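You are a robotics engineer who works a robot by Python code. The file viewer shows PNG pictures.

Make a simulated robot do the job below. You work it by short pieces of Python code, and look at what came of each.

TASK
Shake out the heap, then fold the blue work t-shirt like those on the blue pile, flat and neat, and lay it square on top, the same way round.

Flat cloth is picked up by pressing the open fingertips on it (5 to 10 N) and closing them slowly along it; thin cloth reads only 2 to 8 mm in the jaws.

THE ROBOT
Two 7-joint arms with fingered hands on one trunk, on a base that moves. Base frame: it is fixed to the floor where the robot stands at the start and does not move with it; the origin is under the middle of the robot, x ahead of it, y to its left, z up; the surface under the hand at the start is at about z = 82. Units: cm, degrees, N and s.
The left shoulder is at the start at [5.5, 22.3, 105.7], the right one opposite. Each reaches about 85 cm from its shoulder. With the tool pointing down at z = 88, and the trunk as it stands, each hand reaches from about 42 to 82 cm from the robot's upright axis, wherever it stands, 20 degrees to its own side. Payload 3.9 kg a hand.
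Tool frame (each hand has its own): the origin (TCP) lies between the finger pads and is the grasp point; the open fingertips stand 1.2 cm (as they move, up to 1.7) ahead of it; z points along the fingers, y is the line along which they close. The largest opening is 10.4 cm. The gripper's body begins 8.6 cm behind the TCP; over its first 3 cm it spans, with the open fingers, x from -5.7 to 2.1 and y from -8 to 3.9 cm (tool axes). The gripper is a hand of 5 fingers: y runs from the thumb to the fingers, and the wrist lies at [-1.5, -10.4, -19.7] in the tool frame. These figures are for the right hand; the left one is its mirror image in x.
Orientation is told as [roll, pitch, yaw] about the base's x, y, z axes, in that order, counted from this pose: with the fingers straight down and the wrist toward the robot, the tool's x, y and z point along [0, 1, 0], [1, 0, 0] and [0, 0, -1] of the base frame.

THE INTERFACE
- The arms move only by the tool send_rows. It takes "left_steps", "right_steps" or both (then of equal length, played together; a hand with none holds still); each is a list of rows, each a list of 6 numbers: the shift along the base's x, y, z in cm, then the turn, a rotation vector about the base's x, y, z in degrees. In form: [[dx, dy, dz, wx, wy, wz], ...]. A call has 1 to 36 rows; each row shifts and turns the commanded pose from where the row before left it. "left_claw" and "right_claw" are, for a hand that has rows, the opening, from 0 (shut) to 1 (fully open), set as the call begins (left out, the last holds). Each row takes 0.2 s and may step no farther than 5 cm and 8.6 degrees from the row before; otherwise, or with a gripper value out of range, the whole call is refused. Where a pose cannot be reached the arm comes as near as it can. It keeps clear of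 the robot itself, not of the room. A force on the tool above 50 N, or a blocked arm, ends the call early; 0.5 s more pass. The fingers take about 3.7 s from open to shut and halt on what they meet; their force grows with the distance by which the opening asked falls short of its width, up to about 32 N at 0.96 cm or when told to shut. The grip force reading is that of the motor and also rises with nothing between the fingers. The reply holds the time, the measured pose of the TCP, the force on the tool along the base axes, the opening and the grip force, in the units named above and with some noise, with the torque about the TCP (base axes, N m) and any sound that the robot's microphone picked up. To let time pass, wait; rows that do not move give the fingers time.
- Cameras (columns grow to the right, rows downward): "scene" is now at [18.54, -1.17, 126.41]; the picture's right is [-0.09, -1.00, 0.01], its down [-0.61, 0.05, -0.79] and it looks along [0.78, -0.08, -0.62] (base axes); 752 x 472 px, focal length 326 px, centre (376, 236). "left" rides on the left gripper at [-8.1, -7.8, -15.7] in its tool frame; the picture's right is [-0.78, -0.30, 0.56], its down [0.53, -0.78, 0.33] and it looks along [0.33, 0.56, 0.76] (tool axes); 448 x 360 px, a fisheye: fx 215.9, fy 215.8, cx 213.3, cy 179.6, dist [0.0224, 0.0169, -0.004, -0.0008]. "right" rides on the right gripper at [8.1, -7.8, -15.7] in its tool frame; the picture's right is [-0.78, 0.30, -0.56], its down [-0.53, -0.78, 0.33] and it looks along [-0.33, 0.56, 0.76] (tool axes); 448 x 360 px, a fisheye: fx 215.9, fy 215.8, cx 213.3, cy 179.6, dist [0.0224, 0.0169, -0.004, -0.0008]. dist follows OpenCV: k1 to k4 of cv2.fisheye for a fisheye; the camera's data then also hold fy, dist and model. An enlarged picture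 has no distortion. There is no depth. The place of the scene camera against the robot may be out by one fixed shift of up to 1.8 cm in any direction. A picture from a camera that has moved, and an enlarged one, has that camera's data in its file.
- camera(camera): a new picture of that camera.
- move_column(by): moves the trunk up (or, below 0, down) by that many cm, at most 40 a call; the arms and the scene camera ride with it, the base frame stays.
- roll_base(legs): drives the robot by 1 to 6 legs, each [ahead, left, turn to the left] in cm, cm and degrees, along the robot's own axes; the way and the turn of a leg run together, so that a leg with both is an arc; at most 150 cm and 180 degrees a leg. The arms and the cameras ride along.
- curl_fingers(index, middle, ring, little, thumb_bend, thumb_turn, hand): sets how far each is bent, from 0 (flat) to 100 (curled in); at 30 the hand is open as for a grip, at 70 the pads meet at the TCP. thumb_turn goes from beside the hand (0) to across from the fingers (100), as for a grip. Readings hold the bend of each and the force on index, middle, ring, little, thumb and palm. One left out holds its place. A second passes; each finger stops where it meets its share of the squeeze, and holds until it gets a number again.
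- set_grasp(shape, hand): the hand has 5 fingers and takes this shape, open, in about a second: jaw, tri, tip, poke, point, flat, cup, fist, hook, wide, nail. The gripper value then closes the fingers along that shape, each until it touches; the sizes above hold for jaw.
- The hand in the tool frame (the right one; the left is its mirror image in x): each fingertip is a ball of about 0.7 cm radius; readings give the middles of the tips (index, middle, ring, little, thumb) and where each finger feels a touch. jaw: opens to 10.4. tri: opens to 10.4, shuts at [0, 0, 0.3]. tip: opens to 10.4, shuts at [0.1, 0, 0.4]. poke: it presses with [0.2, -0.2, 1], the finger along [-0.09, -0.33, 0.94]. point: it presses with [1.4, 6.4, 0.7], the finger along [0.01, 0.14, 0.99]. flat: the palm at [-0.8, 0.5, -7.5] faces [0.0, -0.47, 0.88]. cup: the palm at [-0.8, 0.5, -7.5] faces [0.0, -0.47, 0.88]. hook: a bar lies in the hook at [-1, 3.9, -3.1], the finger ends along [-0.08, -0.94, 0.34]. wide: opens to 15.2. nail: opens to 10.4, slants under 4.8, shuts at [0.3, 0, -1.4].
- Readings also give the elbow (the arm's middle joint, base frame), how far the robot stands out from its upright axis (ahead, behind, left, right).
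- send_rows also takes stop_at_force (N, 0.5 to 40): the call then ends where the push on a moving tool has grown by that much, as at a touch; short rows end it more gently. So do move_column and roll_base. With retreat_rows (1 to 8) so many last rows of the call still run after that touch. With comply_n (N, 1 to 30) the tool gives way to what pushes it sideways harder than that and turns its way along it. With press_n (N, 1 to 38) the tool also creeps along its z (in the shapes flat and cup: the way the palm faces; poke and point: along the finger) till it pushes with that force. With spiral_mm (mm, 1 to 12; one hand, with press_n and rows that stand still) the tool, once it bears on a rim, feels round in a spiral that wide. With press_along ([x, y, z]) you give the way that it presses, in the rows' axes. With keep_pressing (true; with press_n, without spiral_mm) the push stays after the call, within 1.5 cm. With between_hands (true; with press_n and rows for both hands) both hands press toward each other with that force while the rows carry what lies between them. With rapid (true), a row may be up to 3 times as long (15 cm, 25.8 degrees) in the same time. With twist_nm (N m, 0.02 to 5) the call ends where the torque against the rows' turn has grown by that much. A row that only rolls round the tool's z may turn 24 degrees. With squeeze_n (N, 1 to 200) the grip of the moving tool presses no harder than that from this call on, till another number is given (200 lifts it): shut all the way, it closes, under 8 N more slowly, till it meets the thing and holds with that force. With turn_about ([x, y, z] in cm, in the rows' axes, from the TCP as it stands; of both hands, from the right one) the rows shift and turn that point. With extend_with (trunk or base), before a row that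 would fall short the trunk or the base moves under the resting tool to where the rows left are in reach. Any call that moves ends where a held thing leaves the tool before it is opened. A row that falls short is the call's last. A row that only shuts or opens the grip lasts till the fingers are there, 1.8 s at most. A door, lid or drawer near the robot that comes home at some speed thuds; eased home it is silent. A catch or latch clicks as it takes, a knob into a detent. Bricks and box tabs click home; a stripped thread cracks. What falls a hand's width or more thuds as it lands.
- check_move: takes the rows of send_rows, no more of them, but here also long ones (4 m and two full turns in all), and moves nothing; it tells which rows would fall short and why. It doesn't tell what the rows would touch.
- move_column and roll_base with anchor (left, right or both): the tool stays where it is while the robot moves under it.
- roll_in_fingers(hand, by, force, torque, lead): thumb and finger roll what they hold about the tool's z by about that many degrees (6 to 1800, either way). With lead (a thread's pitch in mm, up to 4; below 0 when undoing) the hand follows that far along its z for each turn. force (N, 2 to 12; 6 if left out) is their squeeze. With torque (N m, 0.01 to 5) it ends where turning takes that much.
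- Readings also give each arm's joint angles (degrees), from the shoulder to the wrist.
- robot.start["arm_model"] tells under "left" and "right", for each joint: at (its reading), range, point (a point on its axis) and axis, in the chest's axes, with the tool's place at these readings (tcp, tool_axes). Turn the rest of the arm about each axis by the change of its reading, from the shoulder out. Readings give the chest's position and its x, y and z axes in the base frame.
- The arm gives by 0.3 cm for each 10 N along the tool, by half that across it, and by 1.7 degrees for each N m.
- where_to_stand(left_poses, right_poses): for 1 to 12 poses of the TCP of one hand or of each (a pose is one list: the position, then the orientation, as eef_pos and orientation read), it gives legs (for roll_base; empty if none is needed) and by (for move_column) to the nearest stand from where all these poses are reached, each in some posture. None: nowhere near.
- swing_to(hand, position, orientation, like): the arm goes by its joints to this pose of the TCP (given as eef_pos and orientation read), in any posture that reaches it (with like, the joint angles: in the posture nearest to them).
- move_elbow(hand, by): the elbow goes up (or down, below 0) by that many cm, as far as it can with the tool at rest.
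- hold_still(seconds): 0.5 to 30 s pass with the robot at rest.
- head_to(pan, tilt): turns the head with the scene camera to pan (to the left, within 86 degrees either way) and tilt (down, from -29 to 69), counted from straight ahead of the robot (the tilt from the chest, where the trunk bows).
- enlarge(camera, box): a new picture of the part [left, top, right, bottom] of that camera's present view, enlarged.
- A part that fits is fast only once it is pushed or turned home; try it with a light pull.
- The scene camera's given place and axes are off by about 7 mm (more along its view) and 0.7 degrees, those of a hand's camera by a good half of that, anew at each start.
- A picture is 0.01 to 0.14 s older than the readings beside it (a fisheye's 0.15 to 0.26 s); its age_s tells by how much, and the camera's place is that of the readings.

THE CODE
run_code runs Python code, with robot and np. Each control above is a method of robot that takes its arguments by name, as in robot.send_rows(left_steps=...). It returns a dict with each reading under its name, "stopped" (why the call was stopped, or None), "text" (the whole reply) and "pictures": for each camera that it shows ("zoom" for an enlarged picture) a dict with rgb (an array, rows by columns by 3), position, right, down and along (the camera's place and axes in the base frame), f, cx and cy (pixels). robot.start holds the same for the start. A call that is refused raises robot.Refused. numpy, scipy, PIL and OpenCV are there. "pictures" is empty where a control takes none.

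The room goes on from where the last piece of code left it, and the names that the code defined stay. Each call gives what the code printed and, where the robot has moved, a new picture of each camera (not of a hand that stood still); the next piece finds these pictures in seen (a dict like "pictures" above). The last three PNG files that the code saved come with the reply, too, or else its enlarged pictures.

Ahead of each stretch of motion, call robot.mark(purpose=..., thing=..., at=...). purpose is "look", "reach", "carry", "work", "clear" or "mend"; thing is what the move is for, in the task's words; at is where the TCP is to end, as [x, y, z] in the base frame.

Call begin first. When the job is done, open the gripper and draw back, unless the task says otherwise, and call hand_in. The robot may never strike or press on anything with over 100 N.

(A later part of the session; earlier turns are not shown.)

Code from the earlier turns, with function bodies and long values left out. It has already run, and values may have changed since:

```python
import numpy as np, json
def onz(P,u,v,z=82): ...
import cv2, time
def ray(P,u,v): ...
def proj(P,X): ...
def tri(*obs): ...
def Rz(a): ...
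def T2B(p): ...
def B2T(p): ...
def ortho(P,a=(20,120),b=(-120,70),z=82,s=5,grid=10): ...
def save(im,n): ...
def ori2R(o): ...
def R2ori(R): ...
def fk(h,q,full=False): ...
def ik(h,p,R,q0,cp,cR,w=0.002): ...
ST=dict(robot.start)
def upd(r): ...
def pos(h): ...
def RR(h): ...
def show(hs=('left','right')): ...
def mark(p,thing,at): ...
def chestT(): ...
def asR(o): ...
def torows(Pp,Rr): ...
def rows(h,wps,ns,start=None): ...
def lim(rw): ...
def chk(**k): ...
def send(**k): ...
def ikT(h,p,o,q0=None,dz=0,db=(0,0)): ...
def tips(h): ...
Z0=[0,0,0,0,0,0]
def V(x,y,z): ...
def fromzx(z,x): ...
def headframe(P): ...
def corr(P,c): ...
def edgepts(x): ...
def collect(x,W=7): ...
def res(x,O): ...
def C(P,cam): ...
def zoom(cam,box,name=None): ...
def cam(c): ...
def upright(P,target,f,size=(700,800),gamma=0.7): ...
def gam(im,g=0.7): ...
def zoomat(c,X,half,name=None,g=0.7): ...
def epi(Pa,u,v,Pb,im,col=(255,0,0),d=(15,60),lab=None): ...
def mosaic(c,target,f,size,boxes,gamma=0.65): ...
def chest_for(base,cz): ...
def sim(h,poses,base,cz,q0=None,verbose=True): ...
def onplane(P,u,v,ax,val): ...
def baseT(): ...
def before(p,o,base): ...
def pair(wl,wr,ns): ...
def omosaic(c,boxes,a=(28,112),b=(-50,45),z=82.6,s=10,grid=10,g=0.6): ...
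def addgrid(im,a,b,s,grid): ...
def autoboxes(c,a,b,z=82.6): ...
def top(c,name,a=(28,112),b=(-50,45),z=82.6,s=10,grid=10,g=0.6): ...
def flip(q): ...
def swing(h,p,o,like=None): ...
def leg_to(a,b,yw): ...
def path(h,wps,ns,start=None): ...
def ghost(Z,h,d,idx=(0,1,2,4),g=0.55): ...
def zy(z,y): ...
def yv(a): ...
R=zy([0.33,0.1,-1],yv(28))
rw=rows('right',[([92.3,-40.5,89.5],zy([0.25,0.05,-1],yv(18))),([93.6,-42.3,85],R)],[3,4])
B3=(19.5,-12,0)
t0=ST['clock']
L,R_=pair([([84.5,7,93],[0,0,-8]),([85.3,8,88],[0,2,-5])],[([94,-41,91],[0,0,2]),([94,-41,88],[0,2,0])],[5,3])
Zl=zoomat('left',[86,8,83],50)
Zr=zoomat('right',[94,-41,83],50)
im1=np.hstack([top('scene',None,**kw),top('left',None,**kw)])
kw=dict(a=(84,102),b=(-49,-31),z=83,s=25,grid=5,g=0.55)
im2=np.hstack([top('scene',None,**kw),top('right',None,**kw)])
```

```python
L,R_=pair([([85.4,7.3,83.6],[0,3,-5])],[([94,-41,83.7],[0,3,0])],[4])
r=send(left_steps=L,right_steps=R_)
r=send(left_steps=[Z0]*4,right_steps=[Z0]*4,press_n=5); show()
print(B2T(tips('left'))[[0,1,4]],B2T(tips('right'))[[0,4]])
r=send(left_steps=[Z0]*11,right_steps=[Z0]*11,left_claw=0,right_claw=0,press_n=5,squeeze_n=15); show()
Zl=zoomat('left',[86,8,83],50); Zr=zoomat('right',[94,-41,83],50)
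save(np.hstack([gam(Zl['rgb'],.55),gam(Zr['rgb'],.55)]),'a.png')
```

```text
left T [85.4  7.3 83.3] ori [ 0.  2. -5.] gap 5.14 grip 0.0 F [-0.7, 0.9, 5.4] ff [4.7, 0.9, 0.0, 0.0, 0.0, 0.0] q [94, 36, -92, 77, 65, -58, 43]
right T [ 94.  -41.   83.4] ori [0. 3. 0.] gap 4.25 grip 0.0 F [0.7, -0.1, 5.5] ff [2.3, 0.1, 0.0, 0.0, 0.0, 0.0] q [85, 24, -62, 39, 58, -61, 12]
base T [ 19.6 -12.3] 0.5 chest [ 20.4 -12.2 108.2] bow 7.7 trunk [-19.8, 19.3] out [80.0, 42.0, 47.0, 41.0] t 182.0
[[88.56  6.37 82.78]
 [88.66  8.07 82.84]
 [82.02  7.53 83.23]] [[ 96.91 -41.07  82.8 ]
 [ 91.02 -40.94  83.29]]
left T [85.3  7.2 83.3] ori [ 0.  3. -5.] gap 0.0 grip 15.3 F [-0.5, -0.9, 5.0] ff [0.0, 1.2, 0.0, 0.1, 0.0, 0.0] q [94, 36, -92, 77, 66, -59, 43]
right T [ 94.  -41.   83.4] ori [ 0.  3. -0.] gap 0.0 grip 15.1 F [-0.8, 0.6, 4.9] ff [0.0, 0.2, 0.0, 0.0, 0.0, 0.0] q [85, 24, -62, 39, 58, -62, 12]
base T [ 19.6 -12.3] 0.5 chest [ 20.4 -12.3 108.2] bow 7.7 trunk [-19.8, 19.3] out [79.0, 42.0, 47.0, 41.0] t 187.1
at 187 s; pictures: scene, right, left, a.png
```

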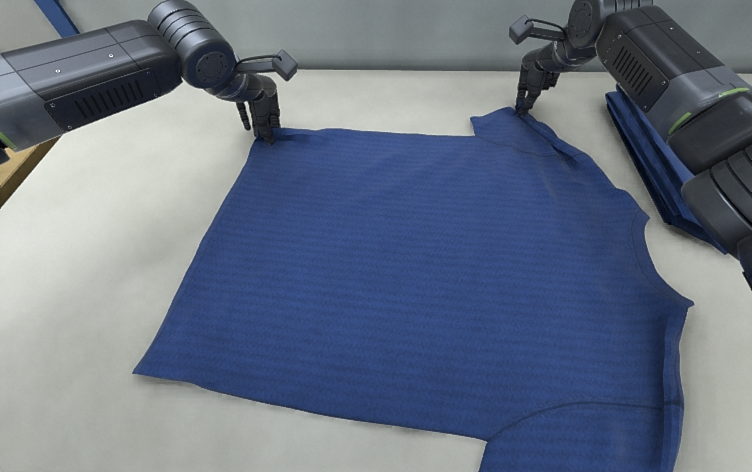

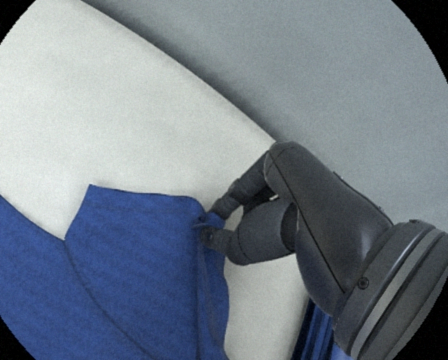

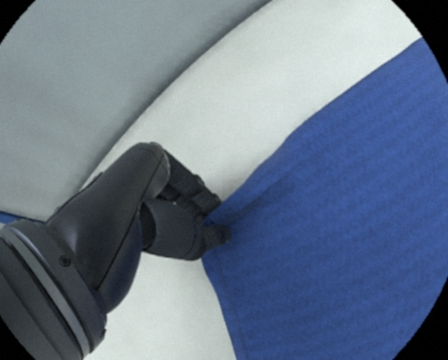

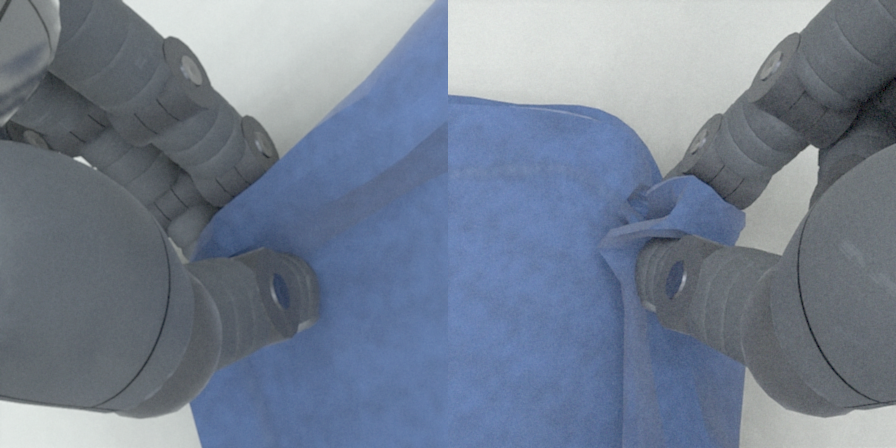

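```python
def bluemask(im):
    f=im.astype(int); return ((f[...,2]-f[...,0]>22)).astype(np.uint8)
def outline(c='scene',a=(30,102),b=(-56,22),z=82.5,s=10,bs=None,name=None):
    im=top(c,None,a=a,b=b,z=z,s=s,grid=0,g=0.6); m=cv2.morphologyEx(bluemask(im),cv2.MORPH_OPEN,np.ones((3,3)))
    n,lab,stt,_=cv2.connectedComponentsWithStats(m); m=(lab==1+np.argmax(stt[1:,4]))
    for bb in (bs if bs is not None else np.arange(b[1]-2,b[0],-5)):
        col=np.nonzero(m[:,int((b[1]-bb)*s)])[0]
        if len(col): print(f'b={bb:.0f}: near {a[1]-col.max()/s:.1f} far {a[1]-col.min()/s:.1f} width {(col.max()-col.min())/s:.1f} mid {a[1]-(col.max()+col.min())/2/s:.1f}')
    if name: save(addgrid(im,a,b,s,10),name)
    return m
m=outline(name='a.png',s=12,bs=[13,10,5,0,-5,-10,-15,-20,-23,-28,-50,-52,-53])
```

```text
b=13: near 42.9 far 66.5 width 23.6 mid 54.7
b=10: near 42.6 far 85.4 width 42.8 mid 64.0
b=5: near 41.4 far 87.9 width 46.5 mid 64.7
b=0: near 40.5 far 87.3 width 46.8 mid 63.9
b=-5: near 39.7 far 88.0 width 48.3 mid 63.8
b=-10: near 39.0 far 87.3 width 48.3 mid 63.2
b=-15: near 38.5 far 86.9 width 48.4 mid 62.7
b=-20: near 38.0 far 86.8 width 48.8 mid 62.4
b=-23: near 34.7 far 86.3 width 51.7 mid 60.5
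b=-28: near 34.8 far 86.3 width 51.6 mid 60.5
b=-50: near 48.5 far 81.7 width 33.2 mid 65.1
b=-52: near 51.2 far 73.7 width 22.5 mid 62.4
b=-53: near 52.5 far 73.2 width 20.7 mid 62.8
at 187 s; pictures: a.png
```

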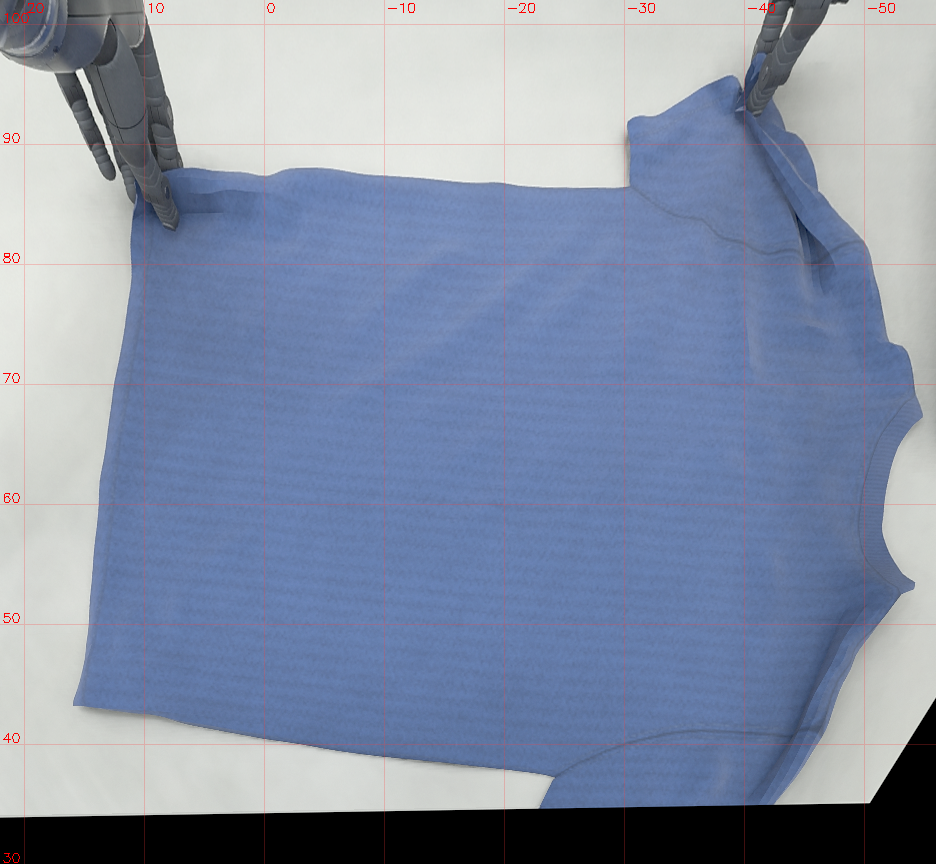

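```python
O_=np.array([66.3,13.0]); ang=np.radians(5.6)
def SH(u,w,z): return np.r_[O_+u*np.array([-np.sin(ang),-np.cos(ang)])+w*np.array([np.cos(ang),-np.sin(ang)]),z]
def toSH(p): d=np.array(p[:2])-O_; return np.array([d@[-np.sin(ang),-np.cos(ang)],d@[np.cos(ang),-np.sin(ang)]])
print(toSH(pos('left')),toSH(pos('right')))
L,R_=pair([(SH(3.8,18.8,85),[0,0,-5]),(SH(3.5,15.3,87.8),[0,-12,-5])],[(SH(51,30.5,87.5),[0,0,0]),(SH(51.2,22,96),[0,-12,-3])],[3,6]); chk(left_steps=L,right_steps=R_)
mark('work','blue work t-shirt (fold the far side)',SH(51.2,-4.2,85))
r=send(left_steps=L,right_steps=R_); show()
Zs=zoomat('scene',[78,-18,86],150,'a.png',0.6)
```

```text
[ 3.9  19.51] [51.   32.79]
left_steps (np.float64(0.9), np.float64(2.0), 9)
right_steps (np.float64(2.4), np.float64(2.1), 9)
every row is in reach
left fingertips at the last pose, as now bent (base frame): [[74.5, 34.6, 87.0], [73.8, 36.1, 87.0], [73.0, 37.5, 87.3], [72.6, 39.0, 88.6], [72.6, 34.7, 86.8]]
right fingertips at the last pose, as now bent (base frame): [[92.1, -9.6, 95.4], [90.7, -11.1, 101.4], [90.8, -12.7, 102.1], [91.0, -13.9, 102.4], [90.8, -10.2, 95.0]]
left T [81.2  8.  87.4] ori [  0. -12.  -5.] gap 0.0 grip 15.0 F [0.5, -0.1, 0.1] ff [0.1, 0.1, 0.0, 0.0, 0.1, 0.1] q [94, 49, -90, 102, 46, -58, 61]
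right T [ 83.2 -40.2  95.6] ori [  0. -12.  -3.] gap 0.0 grip 14.7 F [0.2, 0.6, -0.1] ff [0.0, 0.0, 0.0, 0.1, 0.1, 0.0] q [82, 50, -58, 96, 48, -74, 44]
base T [ 19.6 -12.3] 0.5 chest [ 20.6 -12.3 108.1] bow 7.9 trunk [-19.8, 19.3] out [66.0, 42.0, 52.0, 54.0] t 189.5
at 190 s; pictures: scene, right, left, a.png
```

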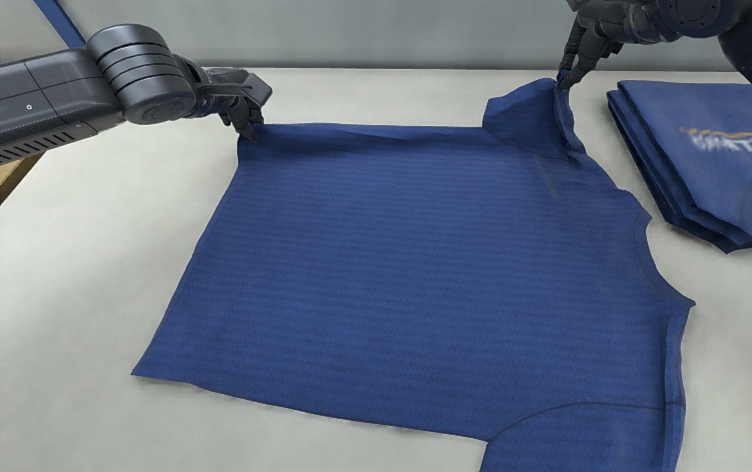

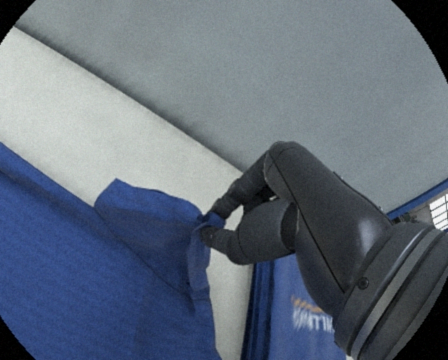

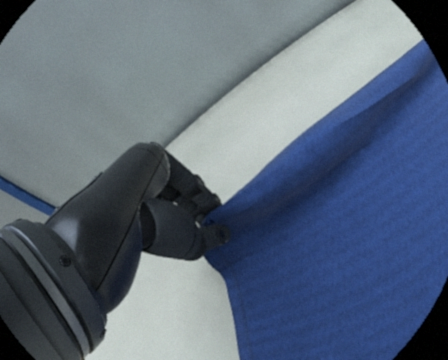

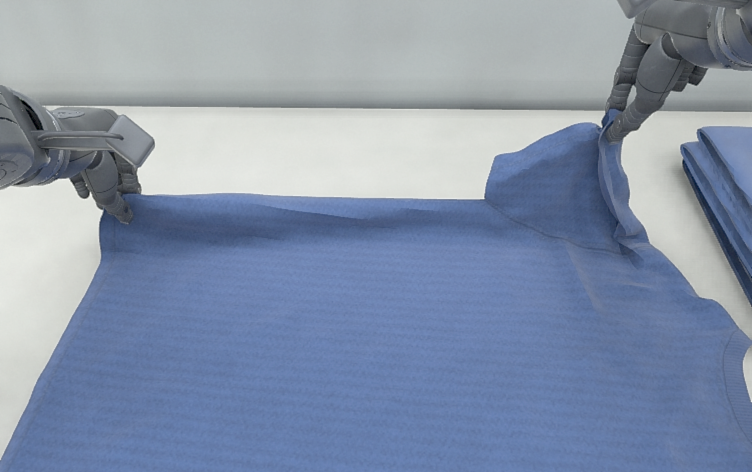

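```python
L,R_=pair([(SH(3.2,14,88),[0,-16,-5])],[(SH(51.4,20.5,98),[0,-15,-3])],[2])
r=send(left_steps=L,right_steps=R_)
c=baseT(); upd(robot.roll_base(legs=[leg_to(c[0]-14,c[1]+1.4,c[2])],anchor='left')); show(); print(toSH(pos('left')),toSH(pos('right')))
Zs=zoomat('scene',[74,-18,86],130,'a.png',0.6)
```

```text
left T [79.8  8.3 88. ] ori [ -0. -16.  -5.] gap 0.0 grip 14.8 F [0.0, 0.0, 0.2] ff [0.0, 0.1, 0.1, 0.0, 0.0, 0.0] q [94, 32, -90, 69, 52, -44, 48]
right T [ 67.5 -38.8  98. ] ori [ -0. -15.  -3.] gap 0.0 grip 15.1 F [0.2, 0.7, -0.2] ff [0.1, 0.1, 0.1, 0.0, 0.1, 0.0] q [83, 53, -57, 102, 47, -76, 46]
base T [  5.1 -10.9] 0.0 chest [  6.5 -10.9 108.1] bow 7.8 trunk [-19.8, 19.3] out [78.0, 42.0, 45.0, 55.0] t 195.0
[ 3.33 13.9 ] [51.46  6.28]
at 195 s; pictures: scene, right, left, a.png
```

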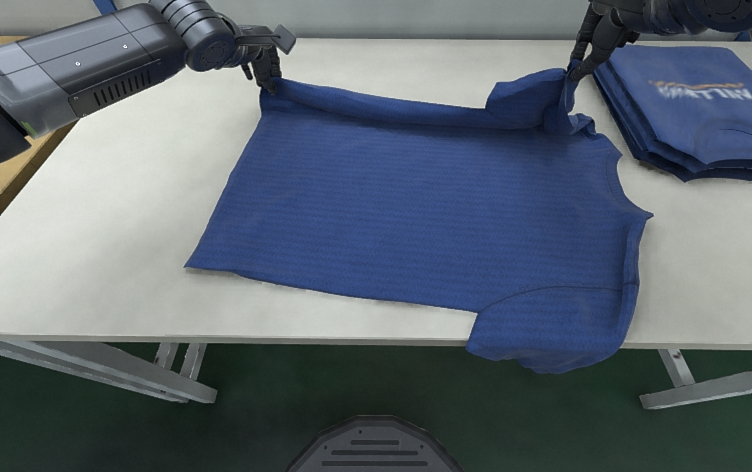

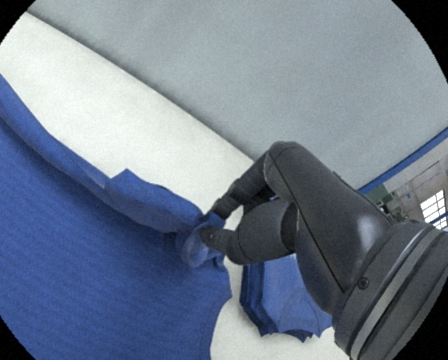

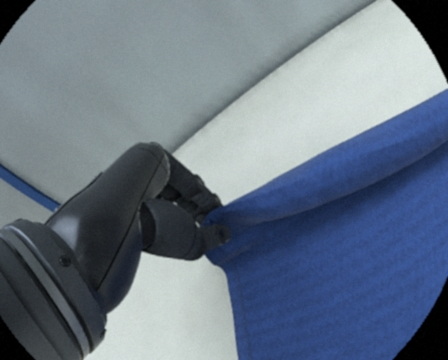

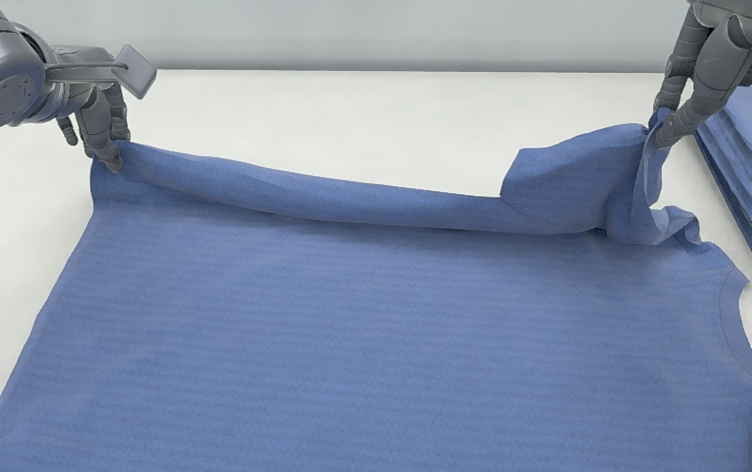

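```python
L,R_=pair([(SH(2.7,11.3,87.2),[0,-30,-5]),(SH(2.6,9.3,85.8),[0,-42,-5])],[(SH(52,1,94.5),[0,-28,-3]),(SH(52,-3.5,88.5),[0,-38,-3])],[3,4]); chk(left_steps=L,right_steps=R_)
r=send(left_steps=L,right_steps=R_); show()
Zs=zoomat('scene',[70,-18,85],130,'a.png',0.6)
top('scene','b.png',a=(28,92),b=(-60,22),s=12)
```

```text
left_steps (np.float64(1.1), np.float64(4.7), 7)
right_steps (np.float64(2.4), np.float64(4.4), 7)
every row is in reach
left fingertips at the last pose, as now bent (base frame): [[68.6, 34.0, 85.8], [68.0, 35.6, 85.5], [67.1, 36.9, 85.7], [66.0, 38.2, 86.8], [67.2, 34.2, 84.7]]
right fingertips at the last pose, as now bent (base frame): [[67.7, -16.4, 88.4], [63.9, -18.7, 93.0], [63.8, -20.4, 93.4], [63.8, -21.6, 93.7], [66.6, -17.0, 87.5]]
left T [75.3  9.5 85.8] ori [  0. -42.  -5.] gap 0.0 grip 15.0 F [0.6, -0.3, 0.3] ff [0.0, 0.0, 0.0, 0.0, 0.1, 0.0] q [73, 45, -80, 93, -8, -42, 87]
right T [ 57.7 -38.4  88.5] ori [ -0. -38.  -3.] gap 0.0 grip 14.8 F [0.4, 0.5, -0.1] ff [0.0, 0.0, 0.0, 0.1, 0.0, 0.0] q [50, 70, -59, 132, -4, -62, 83]
base T [  5.1 -10.9] 0.0 chest [  6.4 -10.9 108. ] bow 7.8 trunk [-19.8, 19.3] out [72.0, 42.0, 51.0, 60.0] t 197.3
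at 198 s; pictures: scene, right, left, a.png, b.png
```

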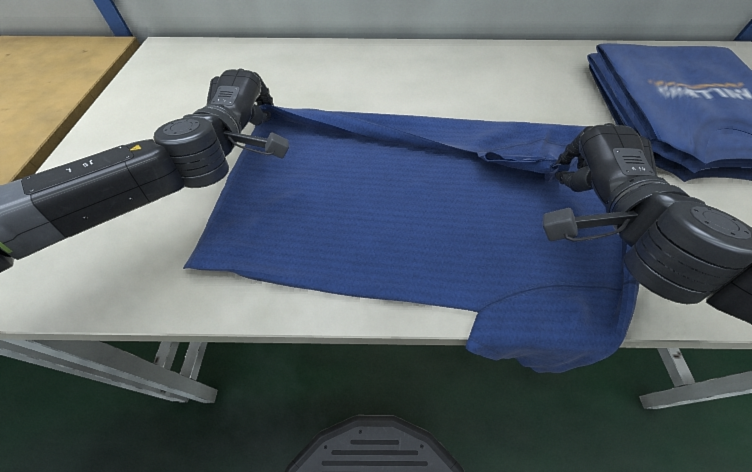

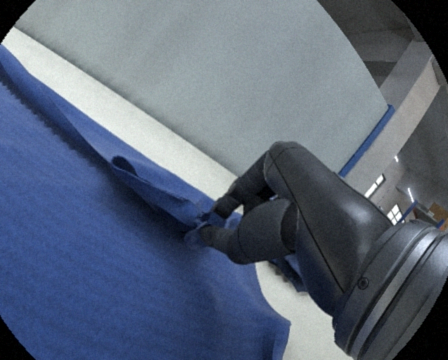

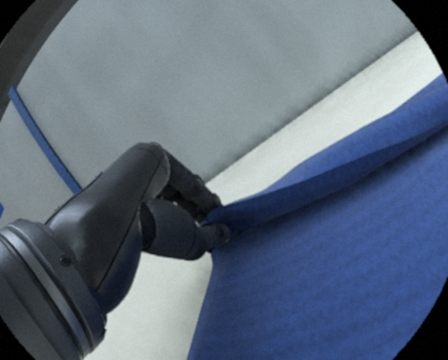

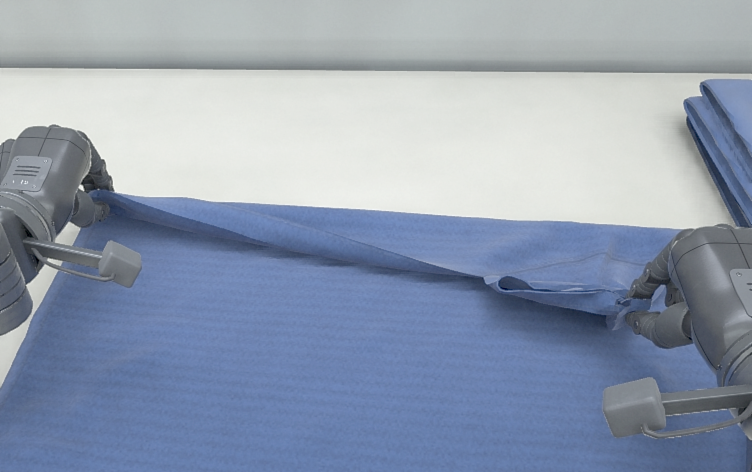

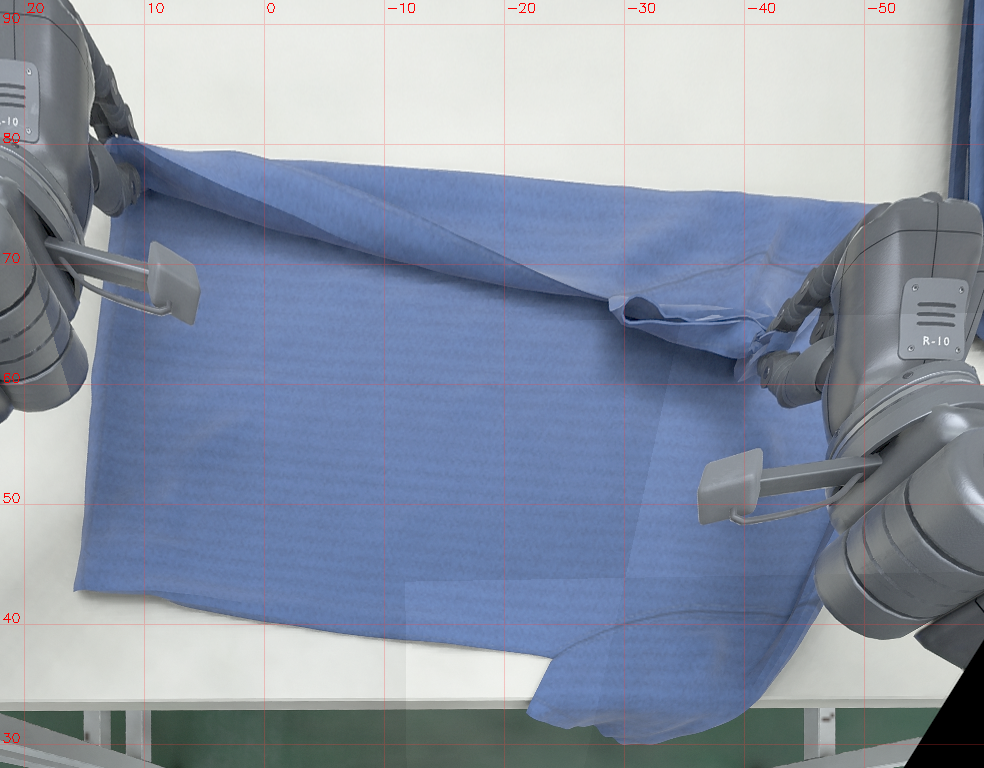

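```python
L,R_=pair([(SH(2.9,9.0,84.6),[0,-44,-5])],[(SH(51.8,-4.8,85),[0,-42,-3])],[4])
r=send(left_steps=L,right_steps=R_); show()
Zs=zoomat('scene',[70,-18,85],130,'a.png',0.6)
r=send(left_steps=[Z0]*2+[V(0,0,0.3)]*3,right_steps=[Z0]*2+[V(0,0,0.3)]*3,left_claw=0.22,right_claw=0.22); show()
Zs=zoomat('scene',[70,-18,85],130,'b.png',0.6)
Zl=zoomat('left',[74,7,84],70); Zr=zoomat('right',[58,-36,84],70)
save(np.hstack([gam(Zl['rgb'],.55),gam(Zr['rgb'],.55)]),'c.png')
```

```text
left T [75.   9.3 84.6] ori [ -0. -44.  -5.] gap 0.0 grip 15.8 F [0.5, -0.1, 1.0] ff [0.0, 0.0, 0.0, 0.0, 0.1, 0.0] q [69, 44, -77, 92, -16, -41, 91]
right T [ 56.4 -38.1  85. ] ori [  0. -42.  -3.] gap 0.0 grip 15.4 F [0.4, 0.5, 0.1] ff [0.0, 0.1, 0.0, 0.0, 0.1, 0.1] q [44, 70, -63, 131, -21, -61, 93]
base T [  5.1 -10.9] 0.0 chest [  6.3 -10.9 108.1] bow 7.8 trunk [-19.8, 19.3] out [72.0, 42.0, 51.0, 60.0] t 199.4
left T [75.   9.3 85.4] ori [ -0. -44.  -5.] gap 2.48 grip 0.0 F [0.3, 0.0, 0.3] ff [0.0, 0.0, 0.0, 0.0, 0.0, 0.0] q [70, 45, -77, 93, -14, -42, 90]
right T [ 56.5 -38.1  85.9] ori [  0. -42.  -3.] gap 1.89 grip 0.0 F [0.3, 0.3, 0.0] ff [0.0, 0.0, 0.1, 0.0, 0.0, 0.0] q [44, 71, -63, 132, -19, -61, 92]
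base T [  5.1 -10.9] 0.0 chest [  6.3 -10.9 108.1] bow 7.8 trunk [-19.8, 19.3] out [73.0, 42.0, 51.0, 60.0] t 201.7
at 202 s; pictures: scene, right, left, a.png, b.png, c.png
```

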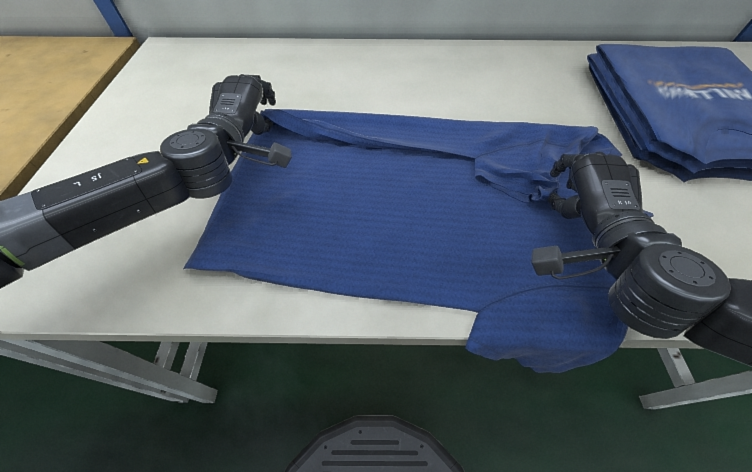

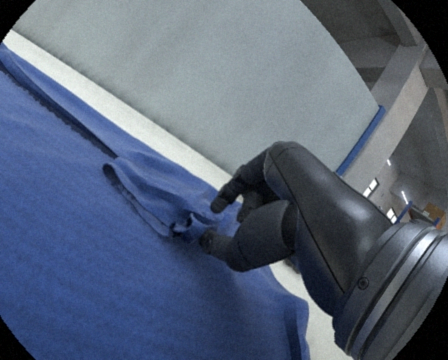

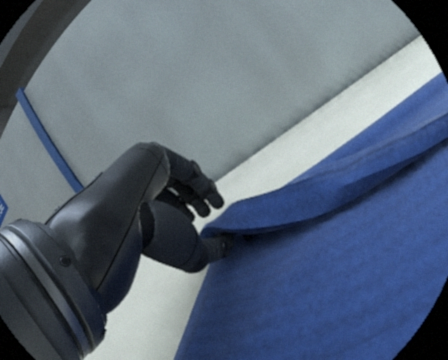

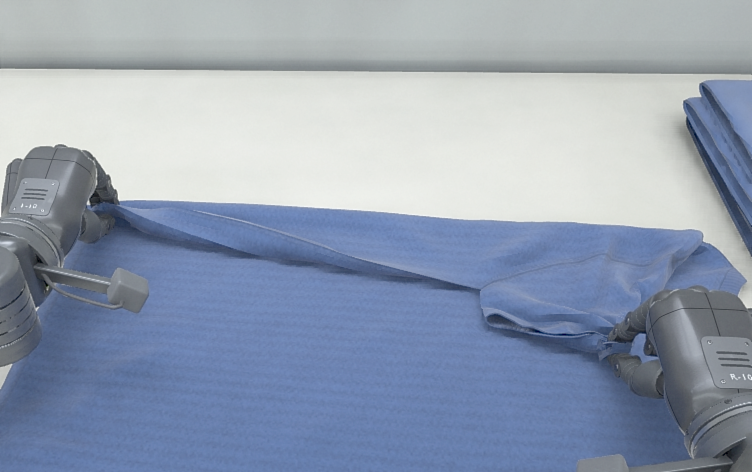

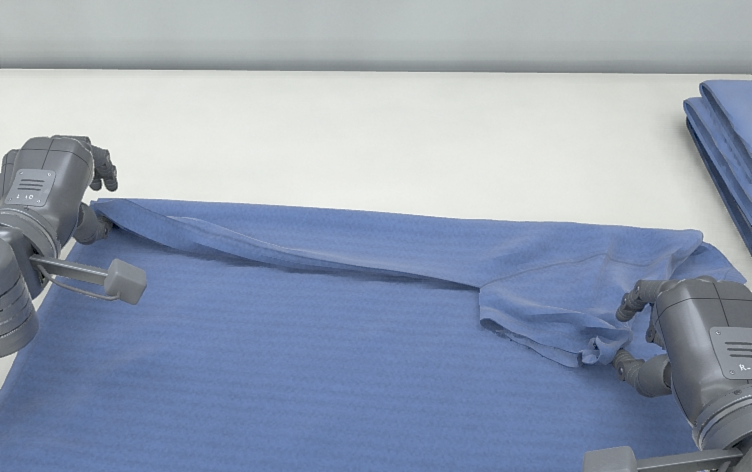

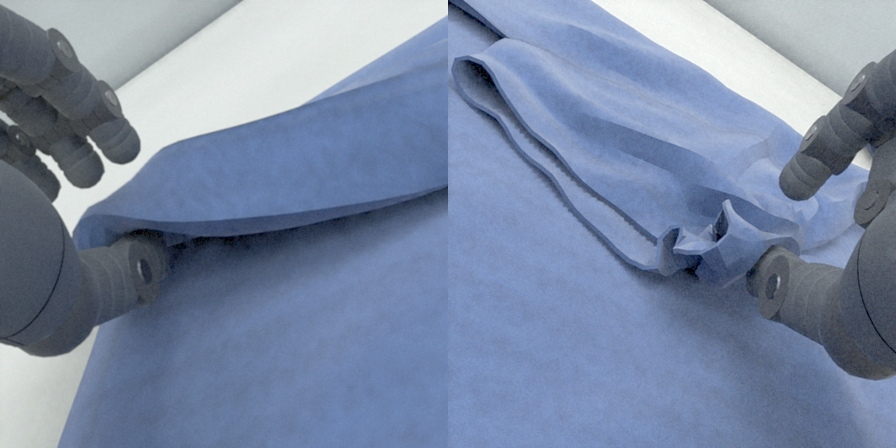

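```python
mark('clear','blue work t-shirt',SH(5,8,91))
L,R_=pair([(pos('left')+[-2.5,0,0.8],[0,-38,-5]),(SH(6,8,91),[0,0,-8])],[(pos('right')+[-2,-0.5,1.5],[0,-36,-3]),([52,-46,98],[0,-5,20])],[3,7]); print(lim(L),lim(R_))
r=send(left_steps=L,right_steps=R_,left_claw=0.45); show()
top('scene','a.png',a=(28,92),b=(-60,22),s=12)
Zl=zoomat('left',[75,4,84],70,'b.png',0.55); Zs=zoomat('scene',[75,2,84],45,'c.png',0.55)
```

```text
(np.float64(1.1), np.float64(5.4), 10) (np.float64(2.4), np.float64(5.5), 10)
left T [73.6  6.1 91. ] ori [ 0.  0. -8.] gap 4.62 grip 0.0 F [0.2, 0.4, 0.1] ff [0.1, 0.0, 0.0, 0.0, 0.0, 0.0] q [100, 32, -87, 72, 69, -63, 37]
right T [ 52. -46.  98.] ori [-0. -5. 20.] gap 2.37 grip 0.1 F [0.1, 0.6, 0.1] ff [0.1, 0.0, 0.0, 0.0, 0.1, 0.0] q [73, 83, -46, 116, 86, -68, 14]
base T [  5.1 -10.9] 0.0 chest [  6.4 -11.  108.1] bow 7.8 trunk [-19.8, 19.3] out [75.0, 42.0, 45.0, 62.0] t 205.2
at 205 s; pictures: scene, right, left, a.png, b.png, c.png
```

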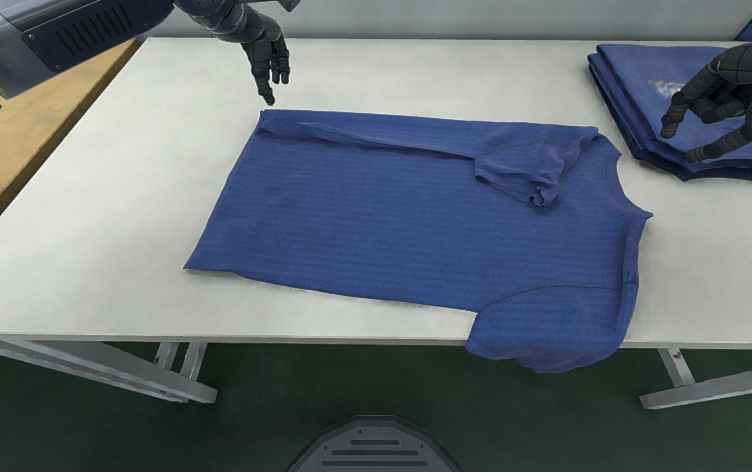

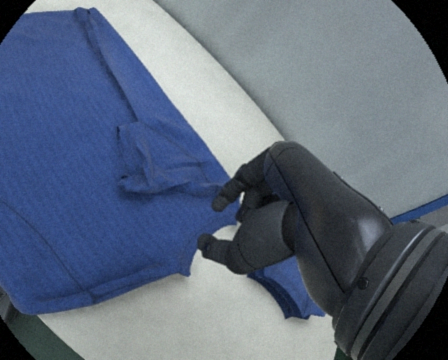

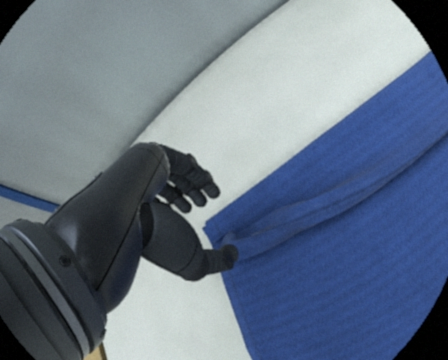

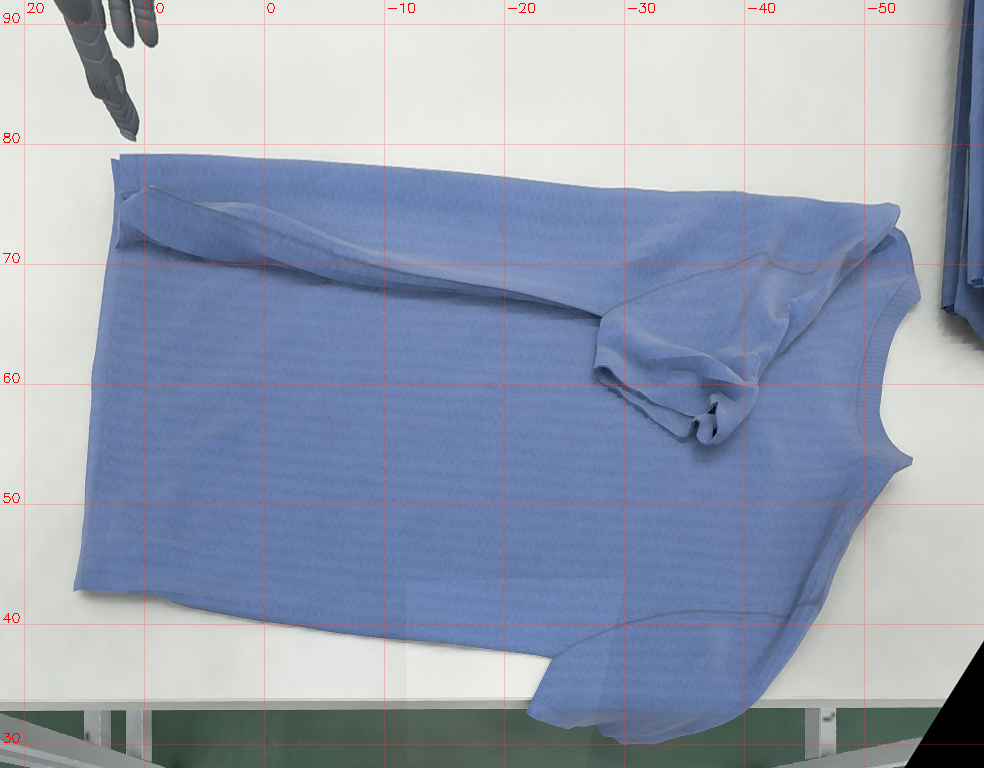

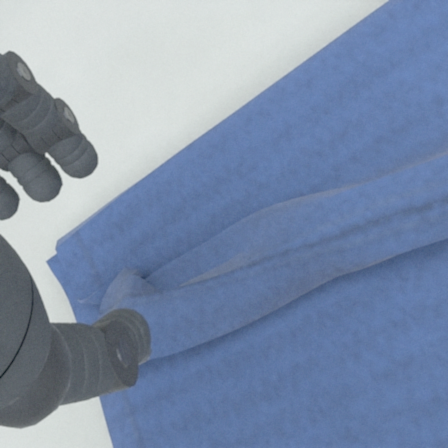

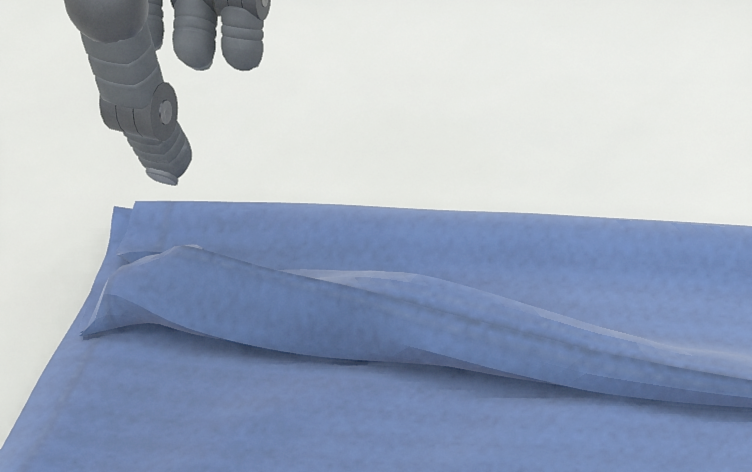

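```python
for n,s,l in [('corner',(185,246),(130,268)),('crest2',(410,274),(262,210)),('foldc',(135,202),(57,241)),('foldc2',(114,207),(47,262))]:
    X,e=tri((Zs,*s),(Zl,*l)); print(n,B2T(X).round(1),e)
Zs2=zoomat('scene',[58,-36,84],39,'a.png',0.55)
Zr2=zoomat('right',[59,-37,84],42); Ur2=upright(Zr2,[59,-37,84],1800,(750,700),0.55); save(Ur2['rgb'],'b.png')
Zr3=zoomat('right',[73,4,84],30); Ur3=upright(Zr3,[73,4,84],2800,(750,600),0.55); save(Ur3['rgb'],'c.png')
```

```text
corner [75.   8.7 83.6] [0.39, 0.39]
crest2 [73.7  1.4 83.5] [0.69, 0.69]
foldc [79.  11.8 82.6] [0.25, 0.25]
foldc2 [78.2 12.4 83. ] [0.12, 0.12]
at 205 s; pictures: a.png, b.png, c.png
```

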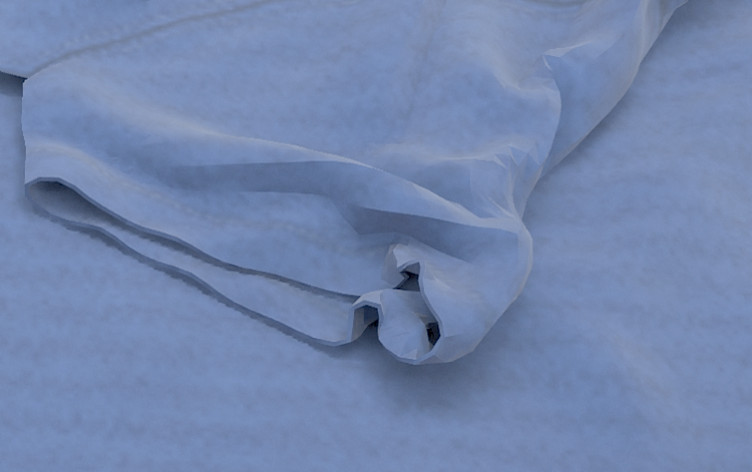

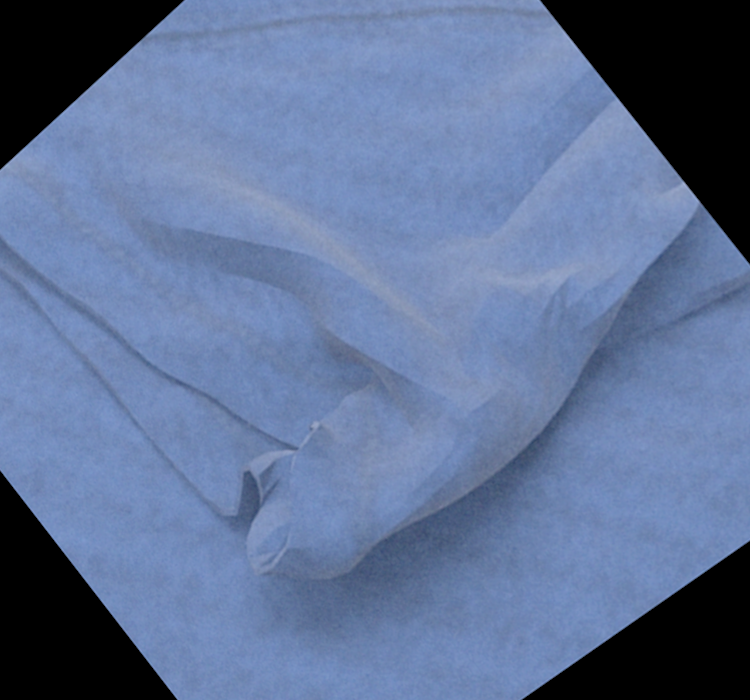

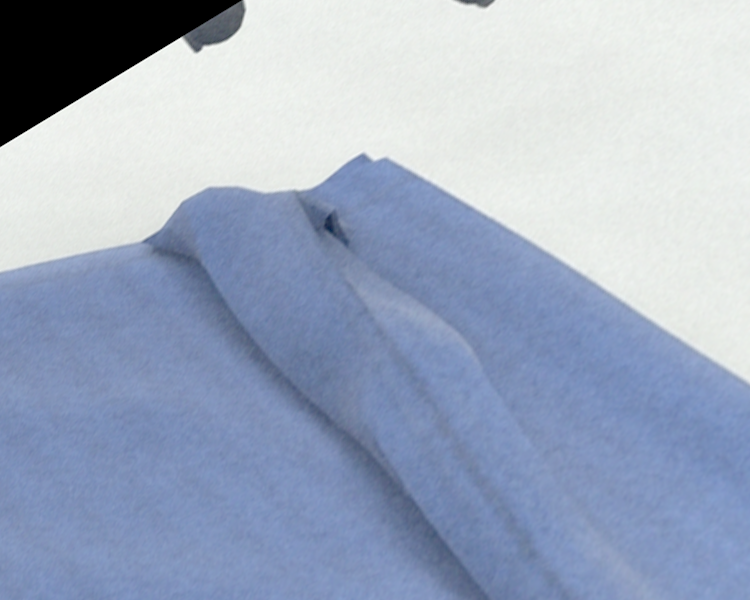

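```python
for n,s,l in [('rimtop',(418,262),(315,424)),('tip',(420,362),(258,573)),('kink',(355,305),(243,470)),('kinkbot',(345,345),(232,517)),('r',(528,228),(500,390)),('left',(392,245),(372,386)),('sh',(548,55),(683,183))]:
    X,e=tri((Zs2,*s),(Ur2,*l)); print(n,B2T(X).round(1),e)
for n,s,l,r in [('corner',(185,246),(130,268),(300,192)),('crest2',(410,274),(262,210),(470,340))]:
    X,e=tri((Zs,*s),(Zl,*l),(Ur3,*r)); print(n,B2T(X).round(1),e)
kw=dict(a=(66,84),b=(-12,16),z=84,s=25,grid=5,g=0.5); save(np.vstack([top('scene',None,**kw),top('left',None,**kw)]),'a.png')
Zs4=zoomat('scene',[71,-49,84],39,'b.png',0.55)
```

```text
rimtop [ 56.7 -36.4  84.7] [0.03, 0.03]
tip [ 54.  -36.1  83.9] [0.01, 0.01]
kink [ 56.2 -35.1  83.5] [0.03, 0.03]
kinkbot [ 55.6 -35.   82.6] [0.01, 0.01]
r [ 58.1 -39.6  84.7] [0.14, 0.14]
left [ 58.8 -37.   83. ] [0.01, 0.01]
sh [ 64.1 -42.1  84.7] [0.27, 0.27]
corner [74.3  8.4 84.5] [0.36, 0.58, 0.27]
crest2 [73.6  1.4 83.8] [0.7, 0.69, 0.16]
at 205 s; pictures: a.png, b.png
```

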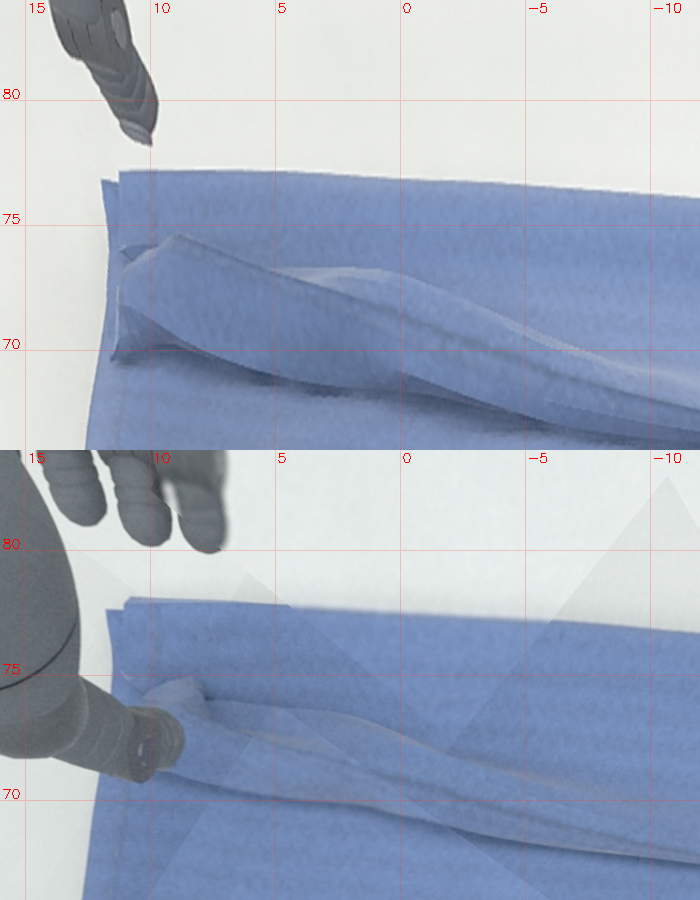

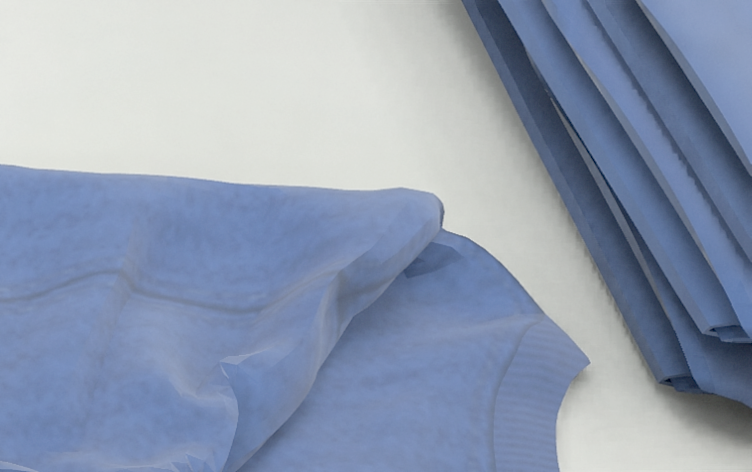

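```python
mark('mend','blue work t-shirt (flap edge and cuff)',[74.3,8.2,84.3])
L,R_=pair([([74.3,8,88.5],[0,0,-12]),([74.3,8.1,87],None)],[([55.5,-38.5,90],[0,0,20]),([56,-37.2,87],None)],[4,3])
r=send(left_steps=L,right_steps=R_,left_claw=0.26,right_claw=0.0); show()
Zl=zoomat('left',[74,8,84],50); Zr=zoomat('right',[56,-37,84],50)
save(np.hstack([ghost(Zl,'left',[0,0,-2.7]),ghost(Zr,'right',[0,0,-2.7],(0,4))]),'a.png')
Zs=zoomat('scene',[74,7,85],30); save(ghost(Zs,'left',[0,0,-2.7]),'b.png')
```

```text
left T [74.3  8.2 87. ] ori [  0.   0. -12.] gap 2.52 grip 0.1 F [0.2, 0.1, -0.1] ff [0.0, 0.0, 0.0, 0.0, 0.0, 0.0] q [95, 33, -87, 69, 70, -58, 29]
right T [ 56.1 -37.1  87. ] ori [ 0. -0. 20.] gap 0.0 grip 2.5 F [0.0, 0.5, 0.1] ff [0.0, 0.0, 0.1, 0.1, 0.0, 0.0] q [69, 65, -56, 115, 66, -68, 27]
base T [  5.1 -10.9] 0.0 chest [  6.4 -10.9 108.1] bow 7.8 trunk [-19.8, 19.3] out [75.0, 42.0, 45.0, 59.0] t 207.1
at 207 s; pictures: scene, right, left, a.png, b.png
```

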